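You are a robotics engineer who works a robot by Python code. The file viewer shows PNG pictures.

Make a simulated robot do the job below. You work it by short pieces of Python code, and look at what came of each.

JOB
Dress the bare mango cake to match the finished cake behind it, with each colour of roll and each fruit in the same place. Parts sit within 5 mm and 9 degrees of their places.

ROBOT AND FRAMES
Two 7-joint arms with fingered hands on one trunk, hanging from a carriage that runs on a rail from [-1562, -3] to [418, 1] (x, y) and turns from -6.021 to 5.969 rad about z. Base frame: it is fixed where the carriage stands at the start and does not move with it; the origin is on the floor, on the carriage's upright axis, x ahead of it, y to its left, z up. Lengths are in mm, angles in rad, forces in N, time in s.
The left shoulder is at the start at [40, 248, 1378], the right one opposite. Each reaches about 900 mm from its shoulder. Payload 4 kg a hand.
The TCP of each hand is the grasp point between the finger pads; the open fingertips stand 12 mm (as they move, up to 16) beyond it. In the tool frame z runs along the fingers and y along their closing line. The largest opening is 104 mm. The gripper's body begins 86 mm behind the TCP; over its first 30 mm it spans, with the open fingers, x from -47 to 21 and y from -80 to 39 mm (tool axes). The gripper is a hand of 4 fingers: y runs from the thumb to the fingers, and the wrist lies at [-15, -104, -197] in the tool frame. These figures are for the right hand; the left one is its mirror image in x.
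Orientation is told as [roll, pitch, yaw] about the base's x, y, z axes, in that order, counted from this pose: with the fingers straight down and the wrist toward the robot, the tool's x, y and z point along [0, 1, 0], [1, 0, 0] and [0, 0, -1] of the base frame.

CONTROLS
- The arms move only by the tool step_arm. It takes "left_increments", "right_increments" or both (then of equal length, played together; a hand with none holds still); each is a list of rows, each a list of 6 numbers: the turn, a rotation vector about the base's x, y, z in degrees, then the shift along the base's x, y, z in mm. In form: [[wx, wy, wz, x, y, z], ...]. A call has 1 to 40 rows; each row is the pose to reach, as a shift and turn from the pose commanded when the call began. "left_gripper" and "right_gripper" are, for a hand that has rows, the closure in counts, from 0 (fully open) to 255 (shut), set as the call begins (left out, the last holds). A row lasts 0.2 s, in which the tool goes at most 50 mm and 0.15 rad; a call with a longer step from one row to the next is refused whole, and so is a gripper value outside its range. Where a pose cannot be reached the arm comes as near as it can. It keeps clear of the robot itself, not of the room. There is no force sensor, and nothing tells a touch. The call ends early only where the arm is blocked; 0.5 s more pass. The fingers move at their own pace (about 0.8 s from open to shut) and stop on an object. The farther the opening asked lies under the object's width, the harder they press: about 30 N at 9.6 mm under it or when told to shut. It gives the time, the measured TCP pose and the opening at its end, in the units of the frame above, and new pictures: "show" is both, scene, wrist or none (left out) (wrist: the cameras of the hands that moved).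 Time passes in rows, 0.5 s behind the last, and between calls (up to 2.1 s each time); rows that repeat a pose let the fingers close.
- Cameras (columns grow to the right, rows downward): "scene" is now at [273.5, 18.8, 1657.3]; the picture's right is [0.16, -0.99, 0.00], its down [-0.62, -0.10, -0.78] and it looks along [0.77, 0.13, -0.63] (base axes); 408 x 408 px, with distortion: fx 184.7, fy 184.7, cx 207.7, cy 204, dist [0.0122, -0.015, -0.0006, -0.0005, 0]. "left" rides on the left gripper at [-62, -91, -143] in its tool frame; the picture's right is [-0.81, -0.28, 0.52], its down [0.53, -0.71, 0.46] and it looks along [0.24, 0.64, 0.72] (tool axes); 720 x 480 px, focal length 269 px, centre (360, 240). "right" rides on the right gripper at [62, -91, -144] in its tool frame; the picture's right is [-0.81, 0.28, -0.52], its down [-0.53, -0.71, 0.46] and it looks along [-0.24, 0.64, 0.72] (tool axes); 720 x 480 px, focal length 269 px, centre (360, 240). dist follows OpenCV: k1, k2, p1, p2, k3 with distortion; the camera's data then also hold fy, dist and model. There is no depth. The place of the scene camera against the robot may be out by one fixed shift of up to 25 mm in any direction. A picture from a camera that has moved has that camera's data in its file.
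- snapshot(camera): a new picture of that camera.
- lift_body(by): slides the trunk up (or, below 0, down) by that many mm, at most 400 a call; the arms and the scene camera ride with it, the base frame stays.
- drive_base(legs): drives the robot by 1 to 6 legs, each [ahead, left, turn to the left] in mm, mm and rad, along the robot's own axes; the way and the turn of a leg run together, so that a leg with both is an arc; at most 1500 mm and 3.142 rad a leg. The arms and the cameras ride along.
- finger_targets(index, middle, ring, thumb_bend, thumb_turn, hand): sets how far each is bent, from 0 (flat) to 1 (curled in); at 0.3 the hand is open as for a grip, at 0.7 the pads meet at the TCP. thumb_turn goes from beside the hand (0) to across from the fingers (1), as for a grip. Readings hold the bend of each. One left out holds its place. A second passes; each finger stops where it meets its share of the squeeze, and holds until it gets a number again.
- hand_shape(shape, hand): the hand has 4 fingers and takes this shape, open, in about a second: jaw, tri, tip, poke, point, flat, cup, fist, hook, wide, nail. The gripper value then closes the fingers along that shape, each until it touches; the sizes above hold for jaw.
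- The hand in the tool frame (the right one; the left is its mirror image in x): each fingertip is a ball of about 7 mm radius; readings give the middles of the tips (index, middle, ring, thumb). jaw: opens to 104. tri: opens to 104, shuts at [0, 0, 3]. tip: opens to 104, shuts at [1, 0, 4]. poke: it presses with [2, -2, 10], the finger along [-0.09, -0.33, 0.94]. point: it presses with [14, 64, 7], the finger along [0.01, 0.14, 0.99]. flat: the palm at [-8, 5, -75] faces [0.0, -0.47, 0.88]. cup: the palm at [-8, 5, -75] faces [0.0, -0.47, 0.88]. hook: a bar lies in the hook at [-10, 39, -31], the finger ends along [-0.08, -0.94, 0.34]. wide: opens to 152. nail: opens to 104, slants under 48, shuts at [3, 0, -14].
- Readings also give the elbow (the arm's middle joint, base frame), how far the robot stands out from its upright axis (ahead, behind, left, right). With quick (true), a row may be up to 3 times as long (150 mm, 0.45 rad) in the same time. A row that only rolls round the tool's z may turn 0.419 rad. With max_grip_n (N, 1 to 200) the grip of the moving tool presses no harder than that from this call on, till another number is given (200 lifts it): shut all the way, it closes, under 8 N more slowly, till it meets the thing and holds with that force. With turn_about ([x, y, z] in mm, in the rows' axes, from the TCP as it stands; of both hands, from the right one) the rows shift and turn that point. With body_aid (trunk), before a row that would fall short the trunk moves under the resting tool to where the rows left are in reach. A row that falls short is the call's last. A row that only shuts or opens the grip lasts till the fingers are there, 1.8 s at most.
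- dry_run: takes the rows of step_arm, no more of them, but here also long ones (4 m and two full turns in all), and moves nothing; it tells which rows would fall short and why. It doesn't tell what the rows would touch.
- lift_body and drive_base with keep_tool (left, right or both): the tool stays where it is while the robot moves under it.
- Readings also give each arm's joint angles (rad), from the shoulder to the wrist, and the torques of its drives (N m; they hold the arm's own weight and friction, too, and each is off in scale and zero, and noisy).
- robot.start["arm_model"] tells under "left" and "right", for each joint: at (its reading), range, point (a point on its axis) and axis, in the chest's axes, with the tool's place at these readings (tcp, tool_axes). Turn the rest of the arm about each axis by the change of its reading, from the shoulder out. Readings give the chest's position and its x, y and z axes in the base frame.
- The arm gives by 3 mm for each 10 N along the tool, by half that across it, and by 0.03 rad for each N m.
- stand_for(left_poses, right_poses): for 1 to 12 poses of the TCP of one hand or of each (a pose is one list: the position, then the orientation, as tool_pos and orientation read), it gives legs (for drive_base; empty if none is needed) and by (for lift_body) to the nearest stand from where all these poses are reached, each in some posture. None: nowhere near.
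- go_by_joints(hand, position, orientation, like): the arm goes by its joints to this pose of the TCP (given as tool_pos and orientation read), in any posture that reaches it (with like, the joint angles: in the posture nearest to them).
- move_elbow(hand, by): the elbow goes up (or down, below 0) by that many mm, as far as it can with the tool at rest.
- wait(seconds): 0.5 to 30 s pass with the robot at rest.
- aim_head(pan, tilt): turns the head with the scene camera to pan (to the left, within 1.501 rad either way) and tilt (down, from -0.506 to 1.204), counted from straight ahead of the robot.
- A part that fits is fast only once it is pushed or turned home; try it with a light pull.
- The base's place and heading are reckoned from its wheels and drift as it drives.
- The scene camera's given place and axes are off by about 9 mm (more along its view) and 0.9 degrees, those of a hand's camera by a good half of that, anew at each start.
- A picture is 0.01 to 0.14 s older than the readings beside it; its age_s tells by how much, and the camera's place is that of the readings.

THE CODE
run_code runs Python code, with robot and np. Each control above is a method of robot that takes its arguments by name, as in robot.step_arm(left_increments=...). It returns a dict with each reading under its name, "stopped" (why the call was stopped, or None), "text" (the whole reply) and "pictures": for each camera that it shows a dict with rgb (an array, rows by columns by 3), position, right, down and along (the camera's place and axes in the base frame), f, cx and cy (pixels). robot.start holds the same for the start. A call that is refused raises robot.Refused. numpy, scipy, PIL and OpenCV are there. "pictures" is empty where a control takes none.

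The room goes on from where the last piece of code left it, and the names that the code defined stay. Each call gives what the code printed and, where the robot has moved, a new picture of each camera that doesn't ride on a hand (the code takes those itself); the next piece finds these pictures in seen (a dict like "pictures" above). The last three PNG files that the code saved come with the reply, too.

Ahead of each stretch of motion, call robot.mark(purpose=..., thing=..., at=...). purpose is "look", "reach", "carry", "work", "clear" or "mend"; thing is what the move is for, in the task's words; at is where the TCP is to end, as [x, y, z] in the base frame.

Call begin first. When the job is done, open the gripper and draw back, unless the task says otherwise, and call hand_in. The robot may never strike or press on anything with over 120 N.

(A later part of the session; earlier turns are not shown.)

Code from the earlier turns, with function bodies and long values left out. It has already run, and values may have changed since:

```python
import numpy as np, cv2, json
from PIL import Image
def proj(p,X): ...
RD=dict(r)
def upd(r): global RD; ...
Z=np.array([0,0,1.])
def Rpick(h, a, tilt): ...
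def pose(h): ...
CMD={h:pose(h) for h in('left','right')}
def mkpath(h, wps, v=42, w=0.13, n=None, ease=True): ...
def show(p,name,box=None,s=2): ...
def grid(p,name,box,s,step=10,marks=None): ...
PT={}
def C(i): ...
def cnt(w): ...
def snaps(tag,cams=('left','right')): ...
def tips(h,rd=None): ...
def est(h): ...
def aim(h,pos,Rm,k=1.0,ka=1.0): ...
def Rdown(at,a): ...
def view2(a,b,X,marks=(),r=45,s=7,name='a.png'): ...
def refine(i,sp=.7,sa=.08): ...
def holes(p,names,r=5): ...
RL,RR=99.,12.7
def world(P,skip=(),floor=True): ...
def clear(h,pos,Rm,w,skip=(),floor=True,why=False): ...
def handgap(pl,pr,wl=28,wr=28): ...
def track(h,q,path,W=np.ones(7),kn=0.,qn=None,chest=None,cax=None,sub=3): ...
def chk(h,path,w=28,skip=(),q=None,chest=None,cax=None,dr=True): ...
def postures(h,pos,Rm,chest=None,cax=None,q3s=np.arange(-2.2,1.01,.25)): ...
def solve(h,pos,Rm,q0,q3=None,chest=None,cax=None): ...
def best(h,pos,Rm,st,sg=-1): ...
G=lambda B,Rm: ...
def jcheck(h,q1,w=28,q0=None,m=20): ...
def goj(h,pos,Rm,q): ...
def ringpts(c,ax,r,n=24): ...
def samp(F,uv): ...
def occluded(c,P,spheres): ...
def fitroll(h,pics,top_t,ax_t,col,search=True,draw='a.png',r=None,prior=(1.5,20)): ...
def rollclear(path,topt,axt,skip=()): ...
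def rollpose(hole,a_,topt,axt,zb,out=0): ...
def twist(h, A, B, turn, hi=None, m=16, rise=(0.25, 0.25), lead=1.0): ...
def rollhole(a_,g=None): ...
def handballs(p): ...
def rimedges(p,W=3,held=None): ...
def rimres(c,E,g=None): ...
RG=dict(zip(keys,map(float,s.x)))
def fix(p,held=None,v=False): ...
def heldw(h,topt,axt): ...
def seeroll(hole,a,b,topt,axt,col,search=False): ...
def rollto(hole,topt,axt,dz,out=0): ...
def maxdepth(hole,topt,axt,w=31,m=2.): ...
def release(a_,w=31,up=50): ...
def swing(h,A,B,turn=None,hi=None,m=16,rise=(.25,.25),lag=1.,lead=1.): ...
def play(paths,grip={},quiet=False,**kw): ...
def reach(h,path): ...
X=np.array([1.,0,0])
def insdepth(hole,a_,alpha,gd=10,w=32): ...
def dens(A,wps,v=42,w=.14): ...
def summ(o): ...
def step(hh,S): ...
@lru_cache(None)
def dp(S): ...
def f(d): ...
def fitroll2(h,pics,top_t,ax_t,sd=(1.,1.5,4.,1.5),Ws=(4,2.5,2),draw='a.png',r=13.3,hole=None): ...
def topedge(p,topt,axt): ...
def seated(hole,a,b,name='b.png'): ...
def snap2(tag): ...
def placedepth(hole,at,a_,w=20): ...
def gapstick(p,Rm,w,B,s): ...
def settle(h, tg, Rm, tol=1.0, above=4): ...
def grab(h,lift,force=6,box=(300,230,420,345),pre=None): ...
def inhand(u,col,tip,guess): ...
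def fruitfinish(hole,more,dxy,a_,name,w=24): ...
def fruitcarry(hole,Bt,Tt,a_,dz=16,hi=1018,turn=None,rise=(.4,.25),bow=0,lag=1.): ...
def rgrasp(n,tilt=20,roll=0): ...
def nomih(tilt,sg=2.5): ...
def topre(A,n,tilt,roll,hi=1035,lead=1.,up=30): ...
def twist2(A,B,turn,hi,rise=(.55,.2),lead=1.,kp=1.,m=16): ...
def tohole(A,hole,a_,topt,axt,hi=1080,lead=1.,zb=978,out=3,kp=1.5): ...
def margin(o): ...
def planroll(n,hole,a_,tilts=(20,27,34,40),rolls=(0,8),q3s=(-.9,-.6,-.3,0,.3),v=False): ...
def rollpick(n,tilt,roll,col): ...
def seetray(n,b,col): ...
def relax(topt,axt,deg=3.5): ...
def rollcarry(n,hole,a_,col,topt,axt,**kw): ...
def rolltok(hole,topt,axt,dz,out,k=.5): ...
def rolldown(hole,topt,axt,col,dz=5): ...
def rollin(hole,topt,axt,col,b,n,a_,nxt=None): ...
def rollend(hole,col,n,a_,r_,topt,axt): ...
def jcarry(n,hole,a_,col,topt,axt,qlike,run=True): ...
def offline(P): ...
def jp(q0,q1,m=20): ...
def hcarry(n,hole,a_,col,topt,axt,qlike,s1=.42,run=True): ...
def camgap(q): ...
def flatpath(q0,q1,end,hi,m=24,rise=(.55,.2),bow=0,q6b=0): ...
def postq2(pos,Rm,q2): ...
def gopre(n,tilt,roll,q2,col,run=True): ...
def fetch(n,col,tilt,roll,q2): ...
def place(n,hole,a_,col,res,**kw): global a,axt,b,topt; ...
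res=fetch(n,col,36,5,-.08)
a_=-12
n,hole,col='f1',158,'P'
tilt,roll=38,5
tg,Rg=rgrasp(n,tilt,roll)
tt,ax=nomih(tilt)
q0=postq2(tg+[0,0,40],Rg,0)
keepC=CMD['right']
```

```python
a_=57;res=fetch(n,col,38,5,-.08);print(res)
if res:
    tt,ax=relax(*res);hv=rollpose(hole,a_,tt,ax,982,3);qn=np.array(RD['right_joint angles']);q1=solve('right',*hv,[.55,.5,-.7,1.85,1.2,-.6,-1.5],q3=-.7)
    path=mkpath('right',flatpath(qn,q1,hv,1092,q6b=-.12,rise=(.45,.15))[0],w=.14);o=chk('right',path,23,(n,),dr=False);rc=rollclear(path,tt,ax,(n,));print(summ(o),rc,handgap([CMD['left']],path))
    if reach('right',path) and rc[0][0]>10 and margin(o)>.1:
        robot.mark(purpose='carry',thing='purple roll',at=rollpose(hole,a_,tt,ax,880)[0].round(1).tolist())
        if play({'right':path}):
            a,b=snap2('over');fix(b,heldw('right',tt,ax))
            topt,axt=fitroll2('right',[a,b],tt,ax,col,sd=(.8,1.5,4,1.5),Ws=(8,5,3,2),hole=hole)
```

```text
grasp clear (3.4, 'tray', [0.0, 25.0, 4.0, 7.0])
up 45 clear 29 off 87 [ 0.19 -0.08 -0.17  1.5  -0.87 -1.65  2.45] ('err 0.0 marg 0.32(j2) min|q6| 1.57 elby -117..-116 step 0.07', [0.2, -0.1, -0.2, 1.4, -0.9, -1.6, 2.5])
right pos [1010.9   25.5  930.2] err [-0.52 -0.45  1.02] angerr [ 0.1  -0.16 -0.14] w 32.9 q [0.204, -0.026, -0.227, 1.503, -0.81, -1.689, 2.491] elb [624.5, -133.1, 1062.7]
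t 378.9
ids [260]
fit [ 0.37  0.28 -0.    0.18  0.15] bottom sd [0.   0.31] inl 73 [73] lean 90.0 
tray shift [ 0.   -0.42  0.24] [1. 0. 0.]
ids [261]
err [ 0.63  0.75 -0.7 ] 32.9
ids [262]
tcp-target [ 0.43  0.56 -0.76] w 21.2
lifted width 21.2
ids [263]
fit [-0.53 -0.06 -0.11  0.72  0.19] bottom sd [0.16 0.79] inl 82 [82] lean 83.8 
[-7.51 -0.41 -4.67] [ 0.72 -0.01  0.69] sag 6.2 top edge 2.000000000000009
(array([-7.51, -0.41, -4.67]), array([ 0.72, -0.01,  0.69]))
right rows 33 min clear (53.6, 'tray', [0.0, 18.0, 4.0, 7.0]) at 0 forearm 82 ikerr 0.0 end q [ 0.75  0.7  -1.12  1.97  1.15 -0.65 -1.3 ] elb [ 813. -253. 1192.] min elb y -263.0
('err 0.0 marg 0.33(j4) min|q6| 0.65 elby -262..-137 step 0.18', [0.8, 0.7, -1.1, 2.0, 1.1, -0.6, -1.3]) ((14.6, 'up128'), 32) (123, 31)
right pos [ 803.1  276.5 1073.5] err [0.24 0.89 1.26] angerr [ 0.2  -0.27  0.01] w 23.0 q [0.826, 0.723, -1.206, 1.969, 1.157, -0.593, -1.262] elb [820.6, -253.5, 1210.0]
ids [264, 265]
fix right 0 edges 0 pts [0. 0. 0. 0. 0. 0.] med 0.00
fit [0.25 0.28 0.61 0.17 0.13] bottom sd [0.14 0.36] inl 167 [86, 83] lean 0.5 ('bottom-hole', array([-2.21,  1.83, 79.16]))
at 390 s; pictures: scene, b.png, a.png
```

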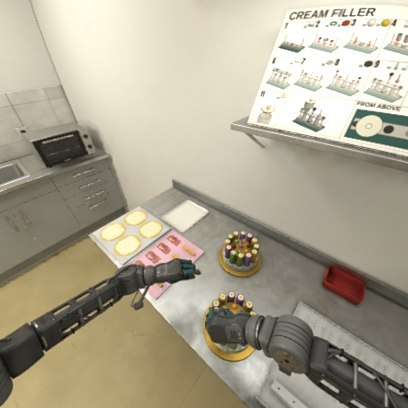

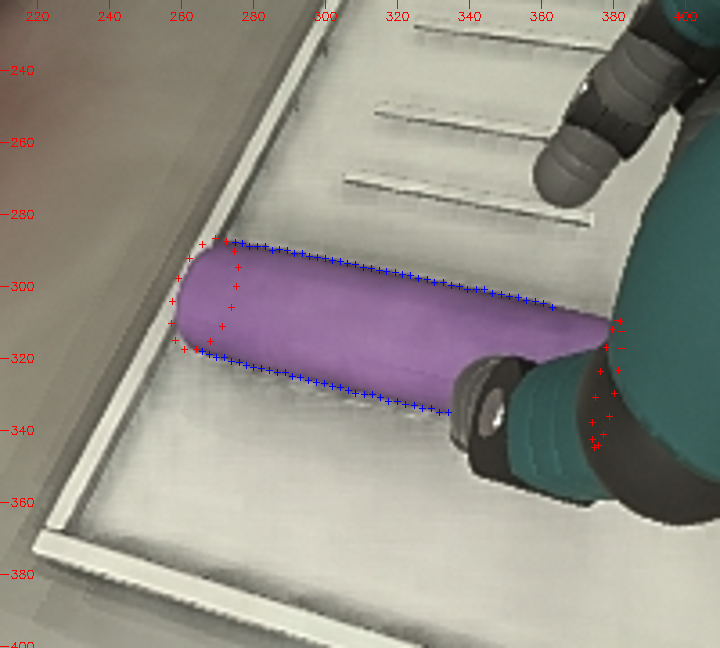

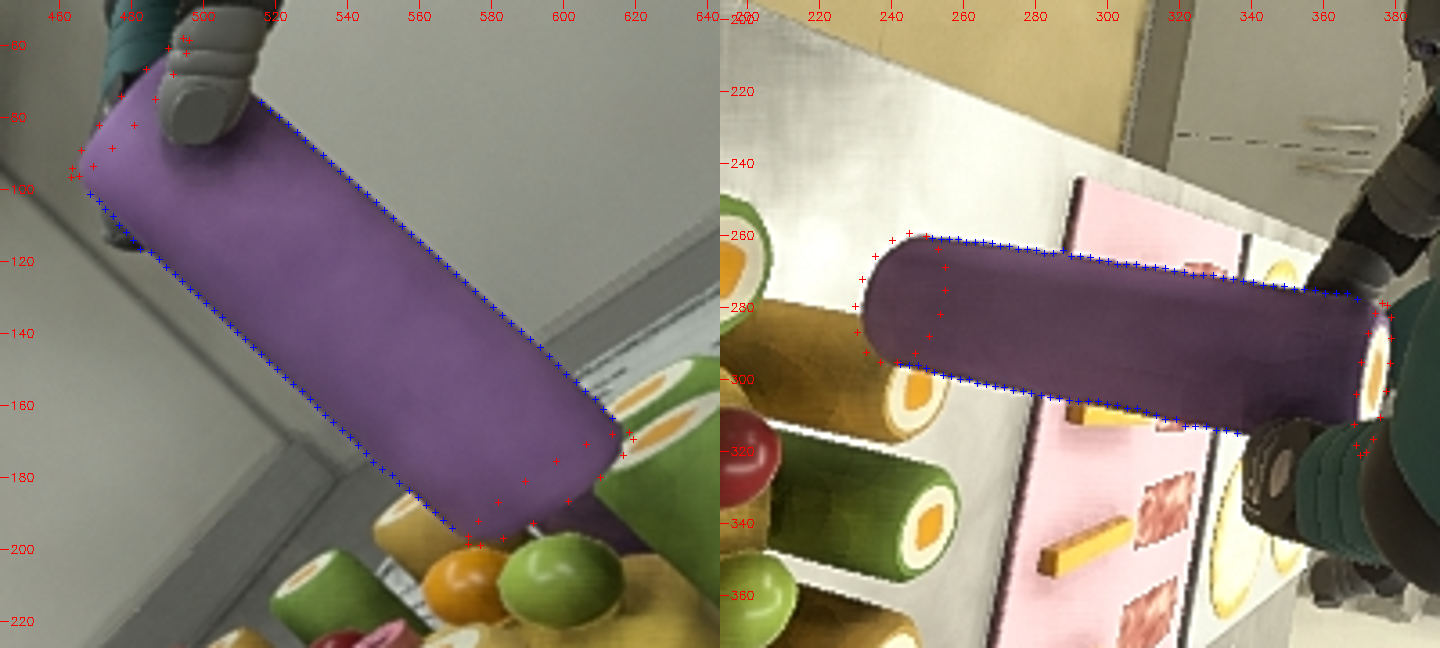

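```python
topt,axt,a,b=rolldown(hole,topt,axt,col);print(maxdepth(hole,topt,axt,w=34))
top,ax=heldw('right',topt,axt);c_=C(a)
grid(a,'a.png',(620,215,720,315),9,10,[(*q,(255,0,0)) for q in proj(c_,ringpts(top+(RL-1.5)*ax,ax,13.3,24))]+[(*q,(0,200,255)) for q in proj(c_,ringpts(rollhole(hole),Z,RG['r'],24))]);
```

```text
hand clear 23.1 (125, 0)
ids [266, 267]
fix right 0 edges 0 pts [0. 0. 0. 0. 0. 0.] med 0.00
fit [-0.14  0.23 -0.04 -0.02  0.27] bottom sd [0.25 0.44] inl 111 [80, 31] lean 0.2 ('bottom-hole', array([-2.45,  0.53,  4.94]))
(array([ 2.45, -0.53]), np.float64(4.942360904232487), np.float64(26.0), (2.0, 'ph120', [0.0, -28.0, 8.0, 4.0]))
at 391 s; pictures: scene, b.png, a.png
```

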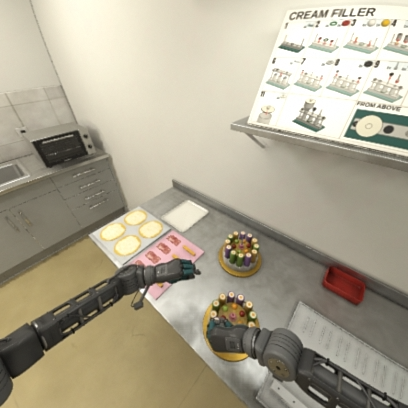

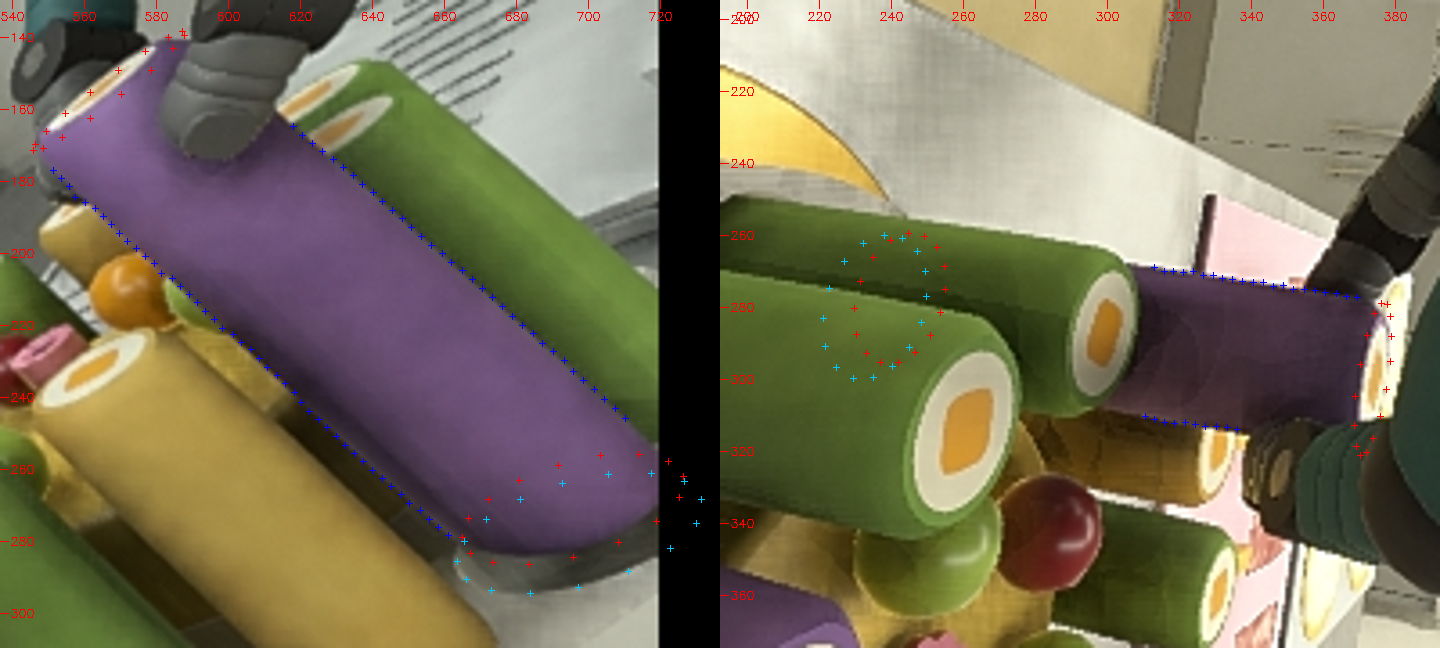

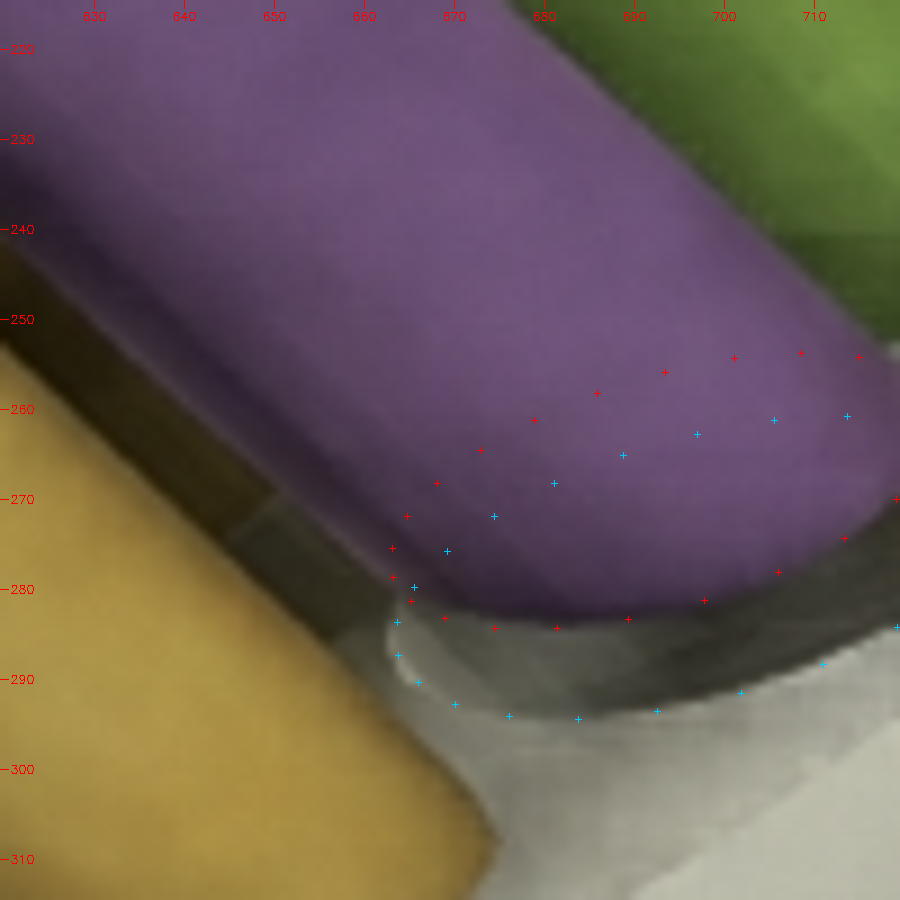

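```python
print(rollin(hole,topt,axt,col,b,n,a_))
```

```text
depth 26.0 (2.0, 'ph120', [0.0, -28.0, 8.0, 4.0])
ids [268, 269]
top edge 1.0 0.8 w 23.0
fit [ 0.15 -0.5  -0.33 -0.4   0.34] bottom sd [0.72 1.27] inl 90 [76, 14] lean 0.6 ('bottom-hole', array([ 0.04, -0.04, -6.11]))
right pos [ 800.4  253.6 1047.7] err [ 0.    1.24 -0.3 ] angerr [ 0.03  0.12 -0.1 ] w 34.3 q [0.768, 0.784, -1.222, 1.991, 1.173, -0.525, -1.318] elb [815.7, -274.5, 1205.2]
ids [270, 271]
True
at 396 s; pictures: scene, a.png, c.png
```

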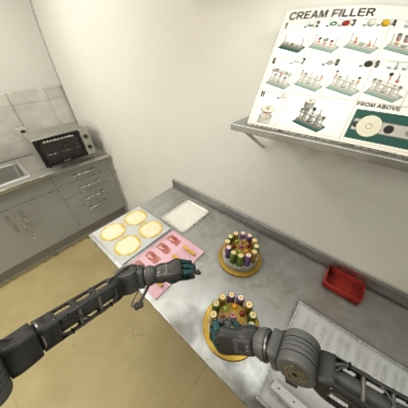

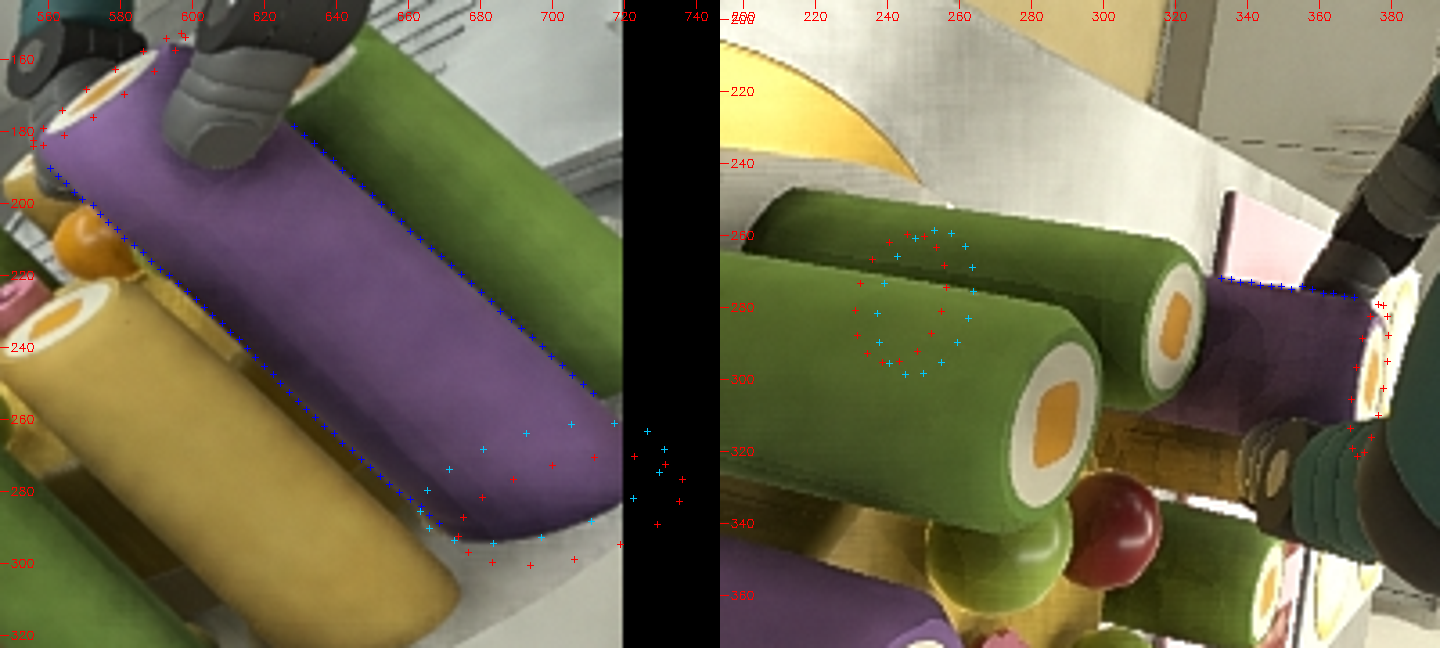

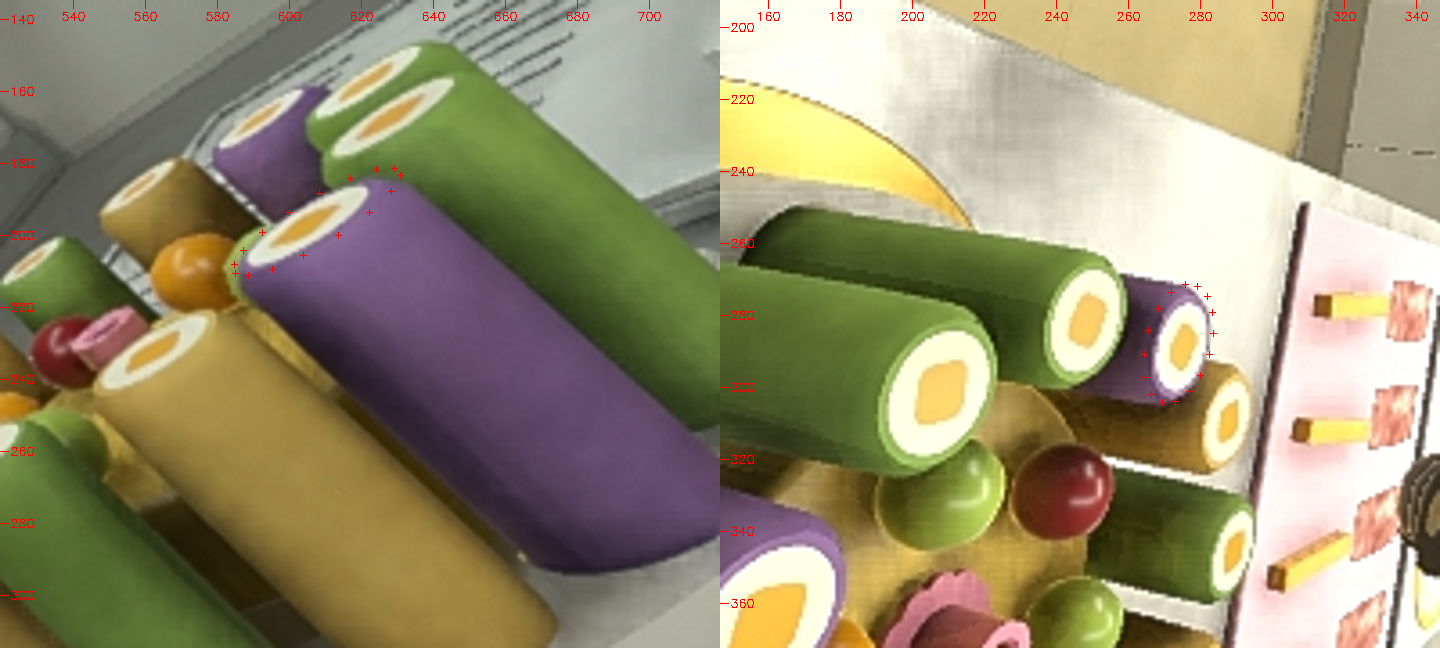

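```python
CG=np.array([813.6,-274.5,924.]);CP=np.r_[PT['mouth'][:2],1006.];qn=np.array(RD['right_joint angles'])
for a2 in(30,70,110,150,180):
    for tilt in(5,-20):
        Rm=Rpick('right',a2,tilt);o=[x for x in postures('right',*G(CG,Rm),q3s=np.arange(-.9,1.3,.3)) if x[0][5]<0 and x[1]>.1]
        print(a2,tilt,clear('right',*G(CG,Rm),20,('candle',),True,True)[:2])
        for x in o:
            if x[2][1]>-420: print('     ',x[0].round(2),'m %.2f'%x[1],x[2].round(),'cam %.0f'%camgap(x[0]))
for a2 in(130,160,190):
    print('place',a2,best('right',*G(CP,Rpick('right',a2,0)),{}),best('right',*G(CP,Rpick('right',a2,-20)),{}))
```

```text
30 5 (19.9, 'rack')
      [-0.77  0.15  0.3   2.37 -0.32 -1.51  1.52] m 0.15 [ 411. -344. 1128.] cam 91
30 -20 (20.2, 'rack')
      [-0.41  0.03  0.3   2.18 -0.6  -1.88  1.03] m 0.13 [ 474. -259. 1070.] cam 91
70 5 (20.1, 'rack')
      [-0.77  1.95 -0.6   2.38 -0.17 -1.12  2.88] m 0.12 [ 790. -407. 1436.] cam 91
      [-0.77 -0.19  0.6   2.38  0.12 -1.    0.42] m 0.13 [ 352. -258. 1131.] cam 91
70 -20 (20.5, 'rack')
      [-0.7   0.02  0.3   2.35 -0.45 -1.36  0.61] m 0.16 [ 400. -300. 1112.] cam 91
110 5 (20.2, 'rack')
      [-0.57  2.01 -0.9   2.26 -0.86 -0.78  2.81] m 0.19 [ 777. -411. 1465.] cam 91
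      [-0.57 -0.22  0.9   2.26  0.77 -1.25 -0.64] m 0.18 [ 392. -232. 1098.] cam 78
110 -20 (20.3, 'rack')
      [-0.74 -0.29  0.6   2.39  0.21 -0.9  -0.54] m 0.11 [ 346. -225. 1129.] cam 89
150 5 (19.9, 'rack')
      [-0.53  0.05  0.9   2.08  1.07 -1.58 -1.15] m 0.43 [ 448. -301. 1090.] cam 45
150 -20 (20.2, 'rack')
      [-0.59  1.98 -0.9   2.28 -1.02 -0.82  2.08] m 0.24 [ 776. -415. 1457.] cam 91
      [-0.59 -0.27  0.9   2.28  0.9  -1.27 -1.53] m 0.13 [ 381. -222. 1103.] cam 71
180 5 (19.9, 'rack')
180 -20 (20.2, 'rack')
      [-0.61  2.03 -0.9   2.13 -1.68 -0.67  2.32] m 0.38 [ 782. -404. 1469.] cam 91
      [-0.61 -0.02  0.9   2.13  1.16 -1.52 -1.86] m 0.38 [ 417. -295. 1101.] cam 68
      [-0.18 -0.26  1.2   2.13  0.83 -1.9  -2.11] m 0.10 [ 483. -166. 1061.] cam 68
place 130 ([0.4, 0.2, -0.7, 1.8, 0.1, -1.4, 0.6], 0.57, [709.0, -150.0, 1096.0]) ([1.4, 0.3, -1.9, 1.7, 0.7, -1.4, 1.4], 0.61, [857.0, -88.0, 1325.0])
place 160 ([0.5, 0.3, -0.7, 1.8, 0.5, -1.3, 0.1], 0.73, [744.0, -177.0, 1115.0]) ([0.4, 0.2, -0.7, 1.8, 0.1, -1.3, -0.0], 0.58, [694.0, -151.0, 1088.0])
place 190 ([0.6, 0.3, -0.7, 1.6, 1.0, -1.3, -0.5], 0.73, [769.0, -168.0, 1136.0]) ([0.5, 0.3, -0.7, 1.8, 0.6, -1.2, -0.5], 0.71, [735.0, -188.0, 1109.0])
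at 396 s; pictures: none, as the robot has not moved
```

```python
for dz in(110,170):
    st=dict(chest=np.array(RD['chest position'])+[0,0,dz],cax=np.array(RD['chest axes']).T);print(dz,'left',solve('left',*pose('left'),RD['left_joint angles'],**st).round(2))
    for a2,tilt in((30,0),(60,0),(90,0),(120,-10),(150,-15)):
        Rm=Rpick('right',a2,tilt);o=[x for x in postures('right',*G(CG,Rm),q3s=np.arange(-.3,1.3,.2),**st) if x[0][5]<0 and x[1]>.15 and x[2][1]>-400]
        for x in o: print('   ',a2,tilt,x[0].round(2),'m %.2f'%x[1],x[2].round(),'cam %.0f'%camgap(x[0]))
```

```text
110 left [ 0.77  0.42 -1.2   0.64 -0.12  1.09  0.72]
    30 0 [-0.68  0.35  0.1   2.02 -0.31 -1.44  1.78] m 0.47 [ 467. -374. 1233.] cam 91
    30 0 [-0.61 -0.02  0.3   2.02 -0.5  -1.3   1.45] m 0.38 [ 415. -275. 1205.] cam 91
    60 0 [-0.78  0.1   0.3   2.06 -0.3  -0.95  1.1 ] m 0.37 [ 397. -332. 1240.] cam 91
    60 0 [-0.64 -0.23  0.5   2.06 -0.27 -0.85  0.69] m 0.17 [ 375. -227. 1217.] cam 91
    90 0 [-0.78 -0.03  0.5   2.03  0.27 -0.68  0.1 ] m 0.37 [ 376. -302. 1239.] cam 91
    120 -10 [-0.82  0.05  0.5   2.01  0.61 -0.65 -0.6 ] m 0.34 [ 383. -331. 1248.] cam 91
    120 -10 [-0.63 -0.22  0.7   2.01  0.66 -0.83 -0.96] m 0.19 [ 380. -236. 1216.] cam 88
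    150 -15 [-0.86  0.22  0.5   1.93  1.11 -0.7  -1.32] m 0.29 [ 408. -379. 1265.] cam 89
    150 -15 [-0.67 -0.06  0.7   1.93  1.   -0.98 -1.53] m 0.34 [ 395. -285. 1219.] cam 83
170 left [ 0.83  0.09 -1.2  -0.03 -0.14  1.42  0.62]
    30 0 [-0.6   0.52 -0.1   1.81 -0.24 -1.37  2.02] m 0.55 [ 519. -396. 1298.] cam 91
    30 0 [-0.6   0.24  0.1   1.81 -0.41 -1.28  1.77] m 0.55 [ 464. -339. 1272.] cam 91
    30 0 [-0.54 -0.04  0.3   1.81 -0.55 -1.16  1.52] m 0.36 [ 429. -262. 1256.] cam 91
    60 0 [-0.75  0.35  0.1   1.85 -0.37 -0.91  1.47] m 0.40 [ 452. -384. 1306.] cam 91
    60 0 [-0.69  0.04  0.3   1.85 -0.38 -0.81  1.12] m 0.44 [ 407. -306. 1281.] cam 91
    60 0 [-0.58 -0.21  0.5   1.85 -0.34 -0.71  0.77] m 0.19 [ 393. -224. 1267.] cam 91
    90 0 [-0.8   0.21  0.3   1.83  0.05 -0.51  0.55] m 0.35 [ 417. -363. 1308.] cam 91
    90 0 [-0.68 -0.06  0.5   1.83  0.28 -0.55  0.01] m 0.34 [ 392. -282. 1280.] cam 91
    120 -10 [-0.82  0.28  0.3   1.8   0.47 -0.41 -0.28] m 0.33 [ 427. -383. 1317.] cam 91
    120 -10 [-0.71  0.01  0.5   1.8   0.68 -0.56 -0.79] m 0.41 [ 399. -304. 1284.] cam 91
    120 -10 [-0.56 -0.2   0.7   1.8   0.72 -0.71 -1.1 ] m 0.20 [ 399. -230. 1264.] cam 89
    150 -15 [-0.72  0.14  0.5   1.72  1.14 -0.7  -1.54] m 0.43 [ 420. -341. 1292.] cam 90
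    150 -15 [-0.58 -0.07  0.7   1.72  1.03 -0.91 -1.69] m 0.33 [ 415. -269. 1264.] cam 87
    150 -15 [-0.42 -0.23  0.9   1.72  0.91 -1.08 -1.83] m 0.17 [ 430. -207. 1247.] cam 84
at 396 s; pictures: none, as the robot has not moved
```

```python
Rc_=Rpick('right',80,0);GPC=np.array([.3,-.3,4.]);tgc=CG-Rc_@GPC
robot.mark(purpose='reach',thing='candle',at=tgc.round(1).tolist())
L0=pose('left');r=upd(robot.lift_body(by=90,keep_tool='left'));print(r['stopped'],RD['chest position'],RD['left_joint angles'])
for h in('left','right'): CMD[h]=pose(h)
print('left moved',pose('left')[0]-L0[0],pose('right')[0])
qn=np.array(RD['right_joint angles']);q1=solve('right',tgc+[0,0,45],Rc_,[-.78,0,.45,2.05,.1,-.7,.4],q3=.45);P=jcheck('right',q1,35,m=30)
print(offline(P),[int(clear('right',p,R_,35)) for p,R_ in P],min(camgap(qn+s*(q1-qn)) for s in np.linspace(0,1,11)))
o=track('right',q1,[(tgc+[0,0,20],Rc_),(tgc,Rc_),(tgc+[0,0,45],Rc_)]);print(summ(o))
```

```text
None [388.6, 1.6, 1466.0] [0.778, 0.503, -1.211, 0.796, -0.113, 1.014, 0.759]
left moved [ 0.  -0.4 -0.4] [ 801.3  252.7 1136.3]
right joint path min clear (30.7, 'candle', [0.0, -26.0, 3.0, 8.0]) at 30 min z 973.0 min elb y -349.0 q [-0.9   0.09  0.45  2.26  0.07 -0.87  0.58]
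72.62954839144359 [156, 158, 160, 162, 164, 165, 165, 165, 164, 162, 159, 155, 150, 144, 137, 129, 121, 115, 114, 115, 114, 123, 126, 114, 102, 91, 81, 73, 68, 44, 30] 90.49378763045027
('err 0.0 marg 0.25(j1) min|q6| 0.77 elby -349..-337 step 0.14', [-0.9, 0.1, 0.4, 2.3, 0.1, -0.9, 0.6])
at 398 s; pictures: scene
```

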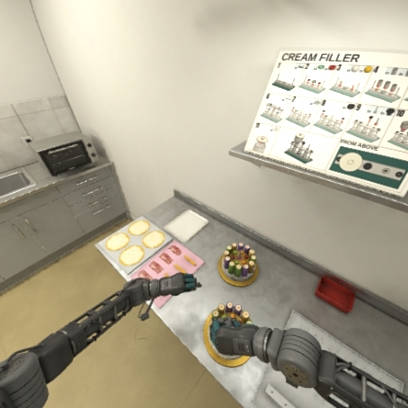

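```python
try:
    goj('right',tgc+[0,0,42],Rc_,q1)
    b,=snaps('pre candle',['right']);c_=C(b);u,v=proj(c_,CG-[0,0,10]).astype(int)
    grid(b,'a.png',(u-65,v-55,u+65,v+55),8,10,[(*proj(c_,x),(255,0,0)) for x in [PT['cb'],PT['ct'],PT['k7']]]+[(*x,(0,0,255)) for x in proj(c_,tips('right'))]);show(b,'b.png',None,1.5)
except robot.Refused as e: print(e)
```

```text
right pos [ 812.9 -275.3  970.4] err [-0.94 -0.45  0.4 ] angerr [-0.01 -0.06  0.09] w 34.3 q [-0.911, 0.117, 0.433, 2.246, 0.051, -0.853, 0.618] elb [377.0, -360.6, 1248.9]
t 401.8
ids [272]
at 402 s; pictures: scene, a.png, b.png
```

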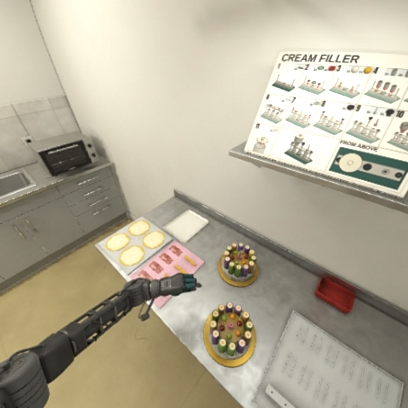

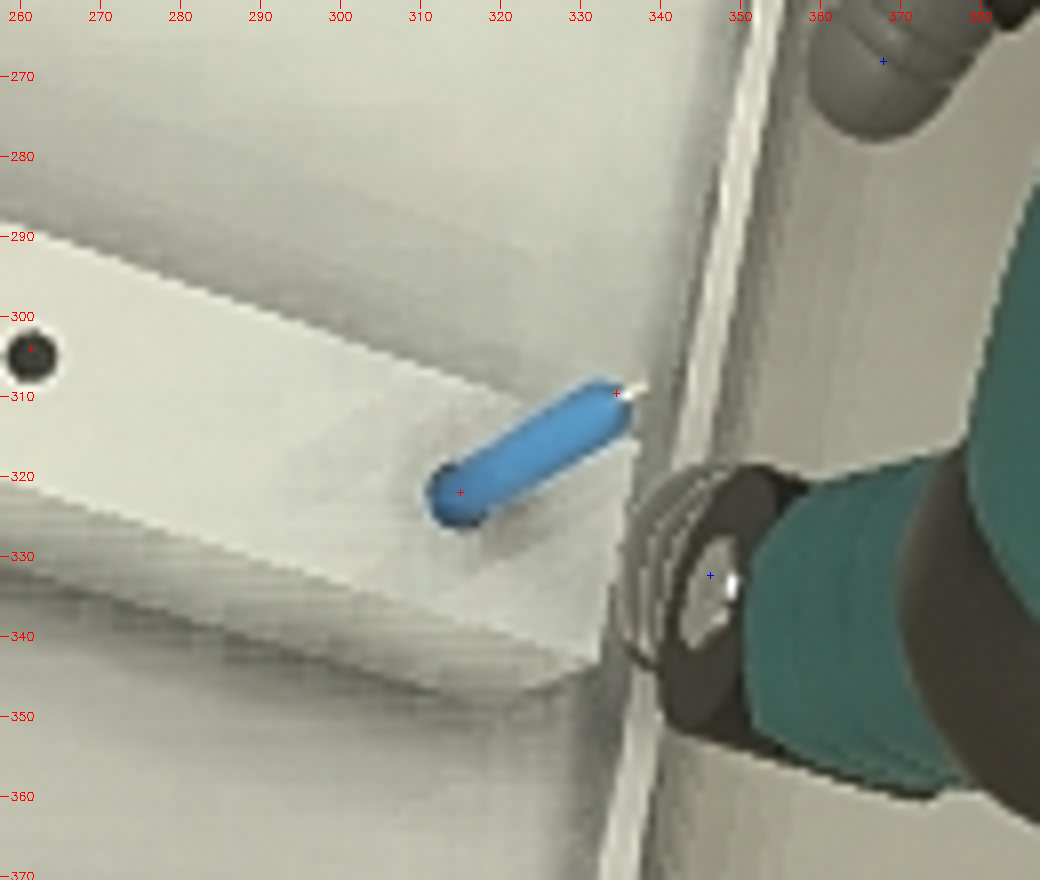

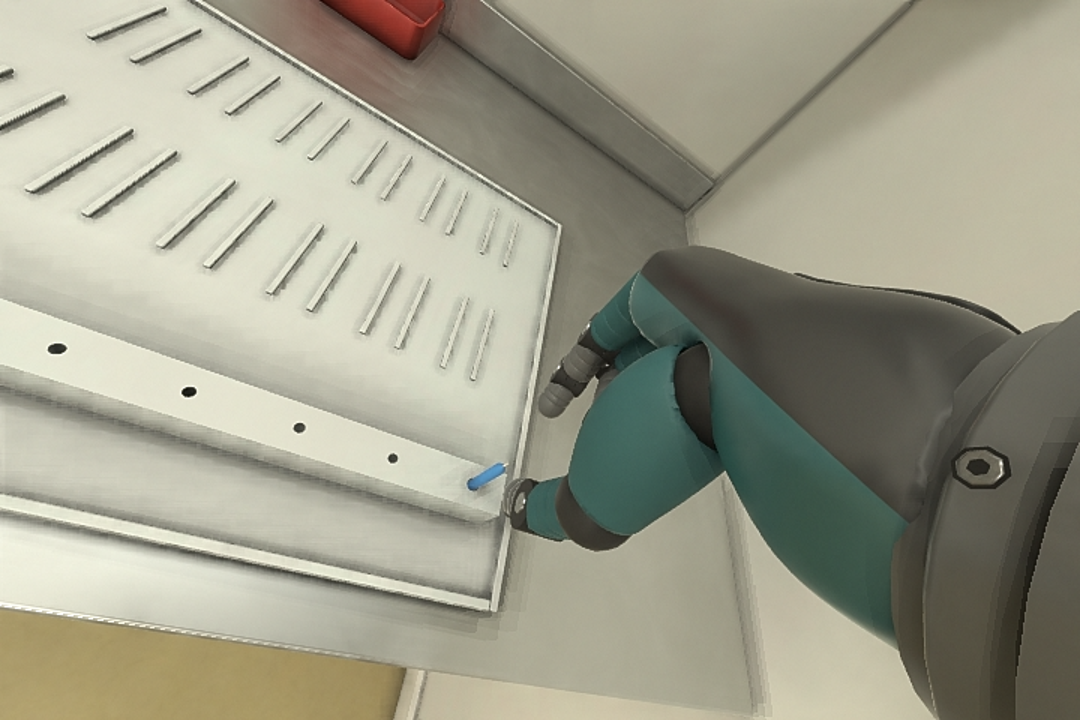

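```python
holes(b,['k5','k6','k7'],6);refine(b)
play({'right':mkpath('right',[aim('right',tgc+[0,0,13],Rc_,k=.5)],v=12)},grip={'right':cnt(17)},max_grip_n=5,quiet=True)
b1,=snaps('near',['right']);holes(b1,['k5','k6','k7'],6);refine(b1);print(est('right')[0]-tgc)
play({'right':mkpath('right',[aim('right',tgc,Rc_)],v=6)},quiet=True)
b,=snaps('at',['right']);holes(b,['k6','k7'],7);refine(b);t,Rm=est('right');print('err in tool',Rm.T@(t-tgc),RD['right_width'],RD['right_fingertips'])
c_=C(b);grid(b,'a.png',(315,255,395,335),12,10,[(*proj(c_,x),(255,0,0)) for x in [PT['cb'],PT['ct'],CG]]+[(*x,(0,0,255)) for x in proj(c_,tips('right'))]+[(*proj(c_,t+Rm@GPC),(255,255,0))]);
```

```text
refine 272 3 [ 0.56  0.2   0.08  0.   -0.01 -0.  ] rms 0.21
ids [273]
refine 273 3 [ 0.45 -0.11  0.27  0.   -0.   -0.01] rms 0.16
[-0.09  0.43 13.43]
ids [274]
refine 274 2 [ 0.22 -0.3   0.15 -0.   -0.    0.  ] rms 0.14
err in tool [ 0.1  -0.08  0.76] 15.7 [[1.1, 16.3, 3.4], [-9.1, -4.1, -47.5], [-24.7, -7.1, -54.4], [-0.4, -16.1, 2.8]]
at 404 s; pictures: scene, a.png
```

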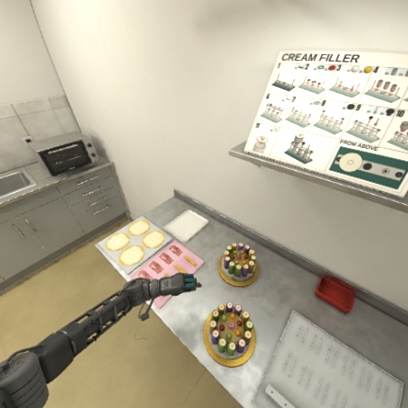

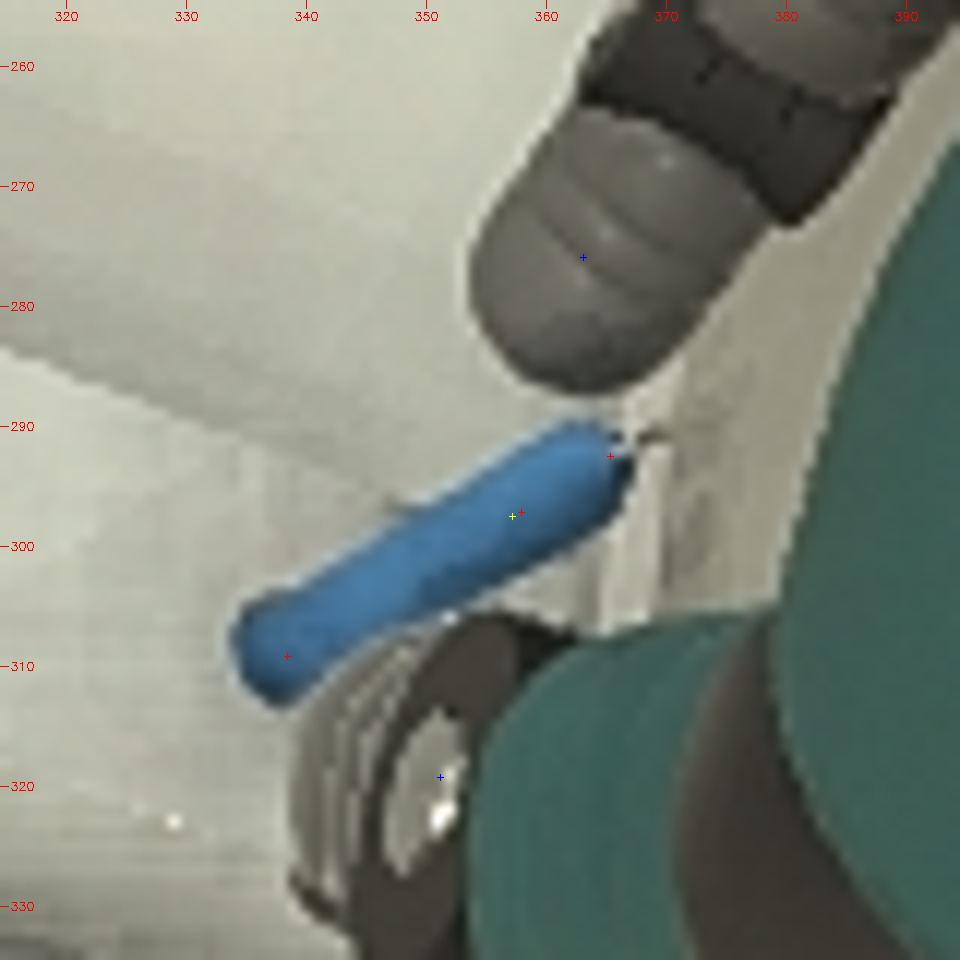

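```python
play({'right':[CMD['right']]},grip={'right':255},max_grip_n=6,quiet=True);g,=snaps('grip',['right']);print(RD['right_width'],RD['right_fingertips']);tG,RG_=est('right')
p0,Rc=CMD['right']
if RD['right_width']>.5:
    robot.mark(purpose='carry',thing='candle',at=[869.2,250.6,1009.])
    play({'right':[(p0+Z*z,Rc) for z in(4,11,19,27,35,43)]},quiet=True);print(RD['right_width'],RD['right_fingertips'])
u,=snaps('lift',['right'])
Image.fromarray(np.hstack([grid(x,None,(300,255,395,350),7,10) for x in(g,u)])).save('a.png')
```

```text
ids [275]
0.1 [[1.4, 6.2, 5.5], [-10.2, -4.2, -50.2], [-25.5, -6.2, -58.2], [-0.2, -9.2, 2.5]]
ids [276]
at 405 s; pictures: scene, a.png
```

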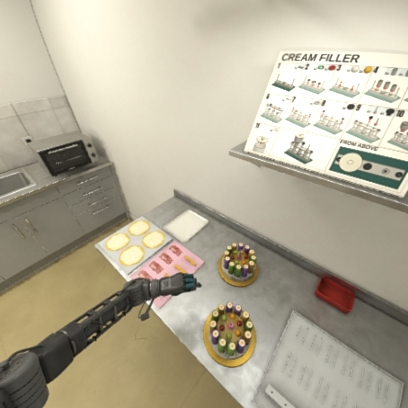

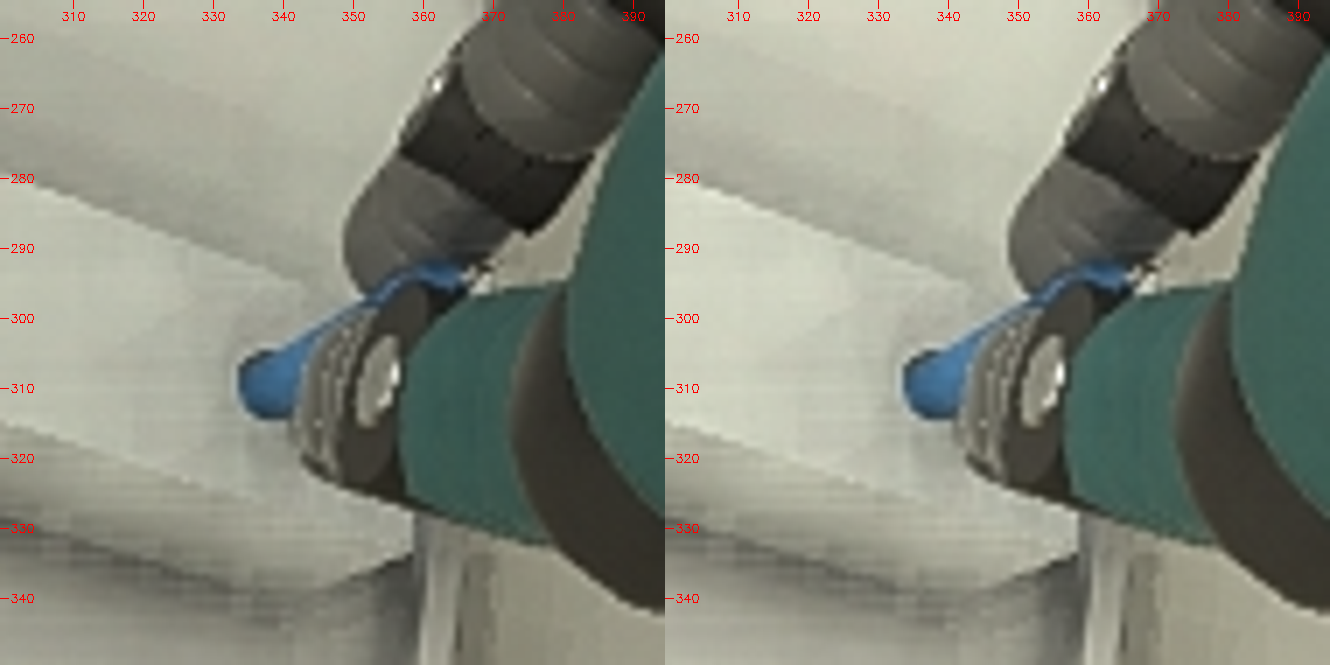

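```python
robot.mark(purpose='carry',thing='candle',at=[869.2,250.6,1009.])
play({'right':[(p0+Z*z,Rc) for z in(4,12)]},quiet=True);print(RD['right_width'],RD['right_fingertips'])
u,=snaps('lift',['right'])
Image.fromarray(np.hstack([grid(x,None,(300,255,395,350),7,10) for x in(g,u)])).save('a.png')
```

```text
2.3 [[0.7, 7.6, 4.1], [-7.5, -3.5, -55.8], [-24.9, -6.0, -64.5], [0.0, -8.3, 2.6]]
ids [277]
at 406 s; pictures: scene, a.png
```

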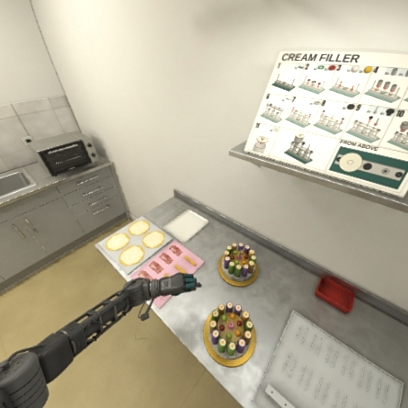

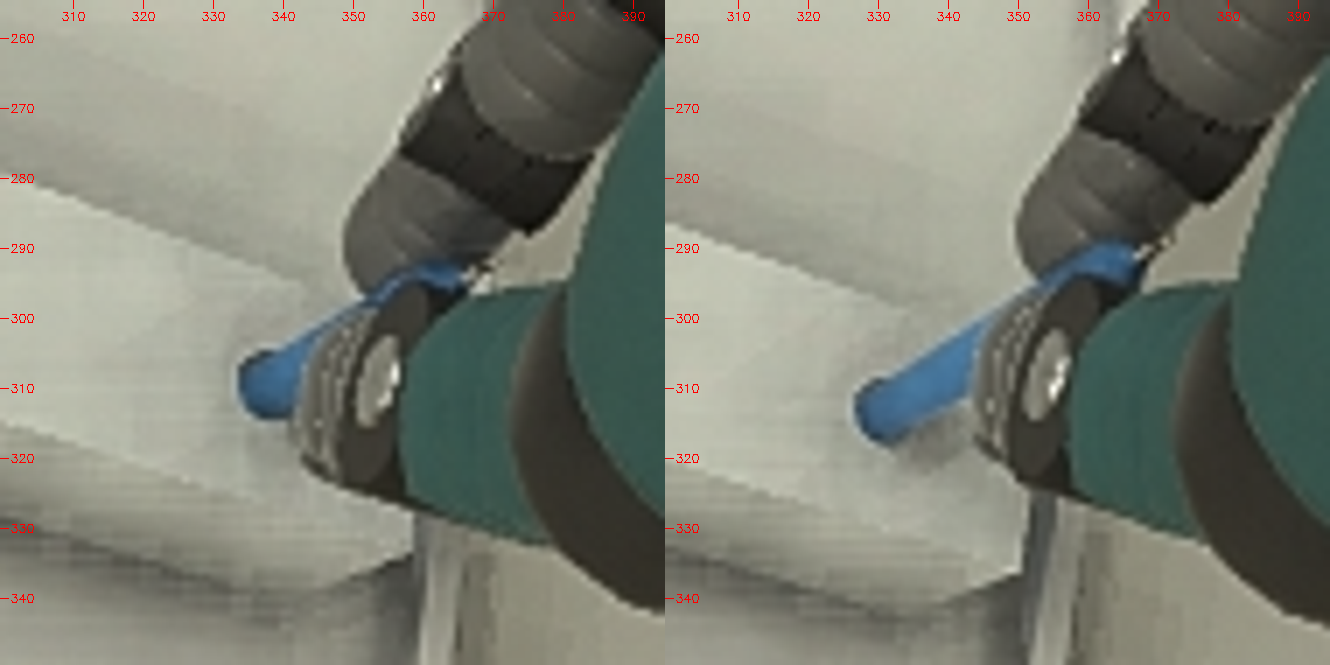

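```python
play({'right':[(p0+Z*z,Rc) for z in(18,27,36,46)]},quiet=True);print(RD['right_width'],RD['right_fingertips'])
u2,=snaps('lift',['right']);t,Rm=est('right');c_=C(u2)
Image.fromarray(np.hstack([grid(u,None,(300,255,395,350),7,10),grid(u2,None,(300,255,395,350),7,10,[(*proj(c_,t+Rm@(GPC+[0,0,k])),(255,0,0)) for k in(-10,20,40,50,60)])])).save('a.png')
```

```text
2.4 [[0.7, 7.6, 4.1], [-7.6, -2.0, -58.2], [-25.0, -4.1, -66.5], [0.0, -8.3, 2.6]]
ids [278]
at 407 s; pictures: scene, a.png
```

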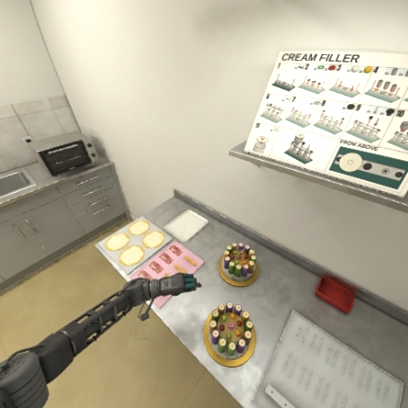

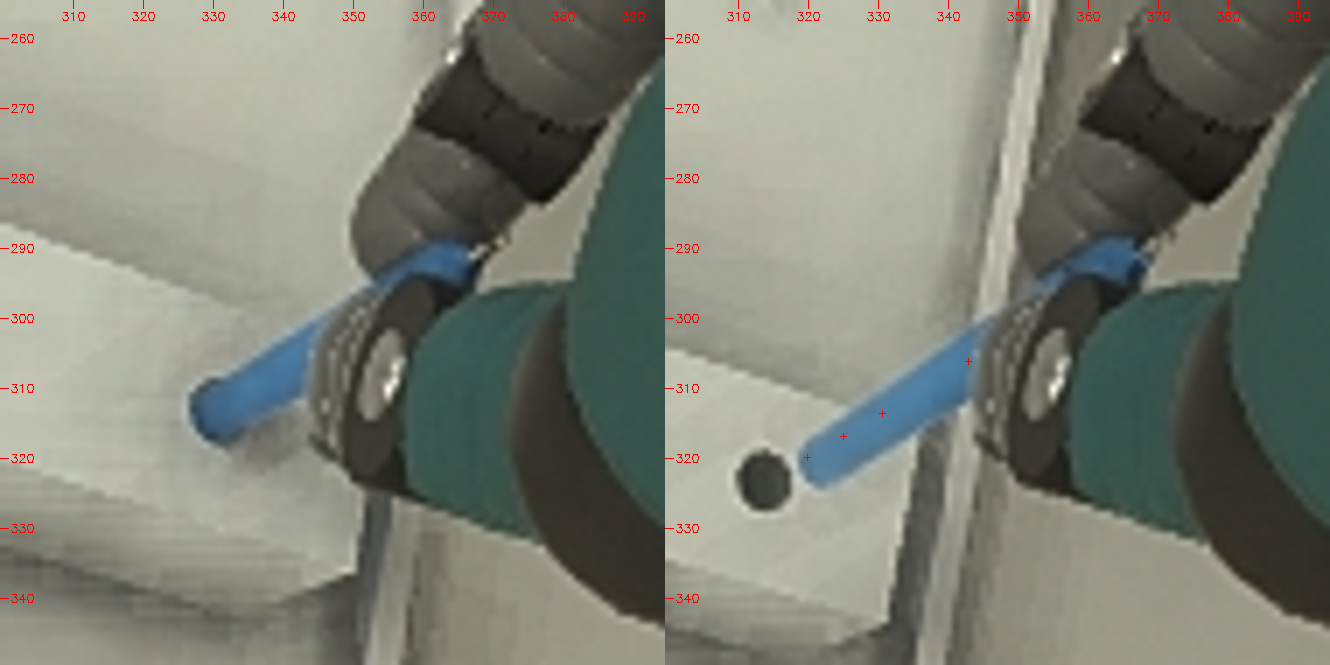

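```python
Ct=GPC+np.array([0,.8,-10.]);Cb=GPC+np.array([-.5,-.8,53.])
Rp=Rdown((Cb-Ct)+[1e-3,0,0],0) if False else Rpick('right',158,0)
hv=(np.r_[PT['mouth'][:2],984.]-Rp@Cb,Rp)
sw=swing('right',CMD['right'],hv,hi=1055,rise=(.55,.12));sw=[(p+X*40*np.sin(np.pi*(k+1)/16),R_) for k,(p,R_) in enumerate(sw)]
path=mkpath('right',sw,w=.11,v=40);o=chk('right',path,5,('candle',),dr=False);print(summ(o),handgap([CMD['left']],path),[int(min(v.min() for v in world((p+R_@Cb)[None],('candle',)).values())) for p,R_ in path],min(camgap(x[0]) for x in o))
if reach('right',path) and margin(o)>.1 and min(x[2][3][1] for x in o)>-425:
    play({'right':path});CANDLE=None
    a,b=snap2('over holder');t,Rm=est('right');print(RD['right_width'])
    cA,cB=view2(a,b,np.r_[PT['mouth'][:2],992],[t+Rm@Cb,t+Rm@GPC,PT['mouth']],r=72,s=5)
```

```text
right rows 17 min clear (67.4, 'phc', [0.0, -10.0, 8.0, 4.0]) at 16 forearm 61 ikerr 0.0 end q [ 0.39  0.26 -0.65  1.65  0.43 -1.16  0.03] elb [ 710. -172. 1182.] min elb y -419.0
('err 0.0 marg 0.15(j4) min|q6| 0.88 elby -419..-172 step 0.13', [0.4, 0.3, -0.6, 1.7, 0.4, -1.2, 0.0]) (100, 16) [28, 42, 59, 75, 88, 98, 106, 112, 116, 118, 99, 64, 34, 27, 33, 27, 21] 90.6149619983462
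right pos [ 869.   251.6 1040.1] err [-0.09 -0.31 -0.9 ] angerr [ 0.36 -0.02  0.01] w 2.7 q [0.379, 0.246, -0.63, 1.651, 0.422, -1.157, 0.009] elb [704.6, -168.7, 1181.3]
ids [279, 280]
2.7
origins [(np.int64(450), np.int64(129)), (np.int64(256), np.int64(244))]
at 411 s; pictures: scene, a.png
```

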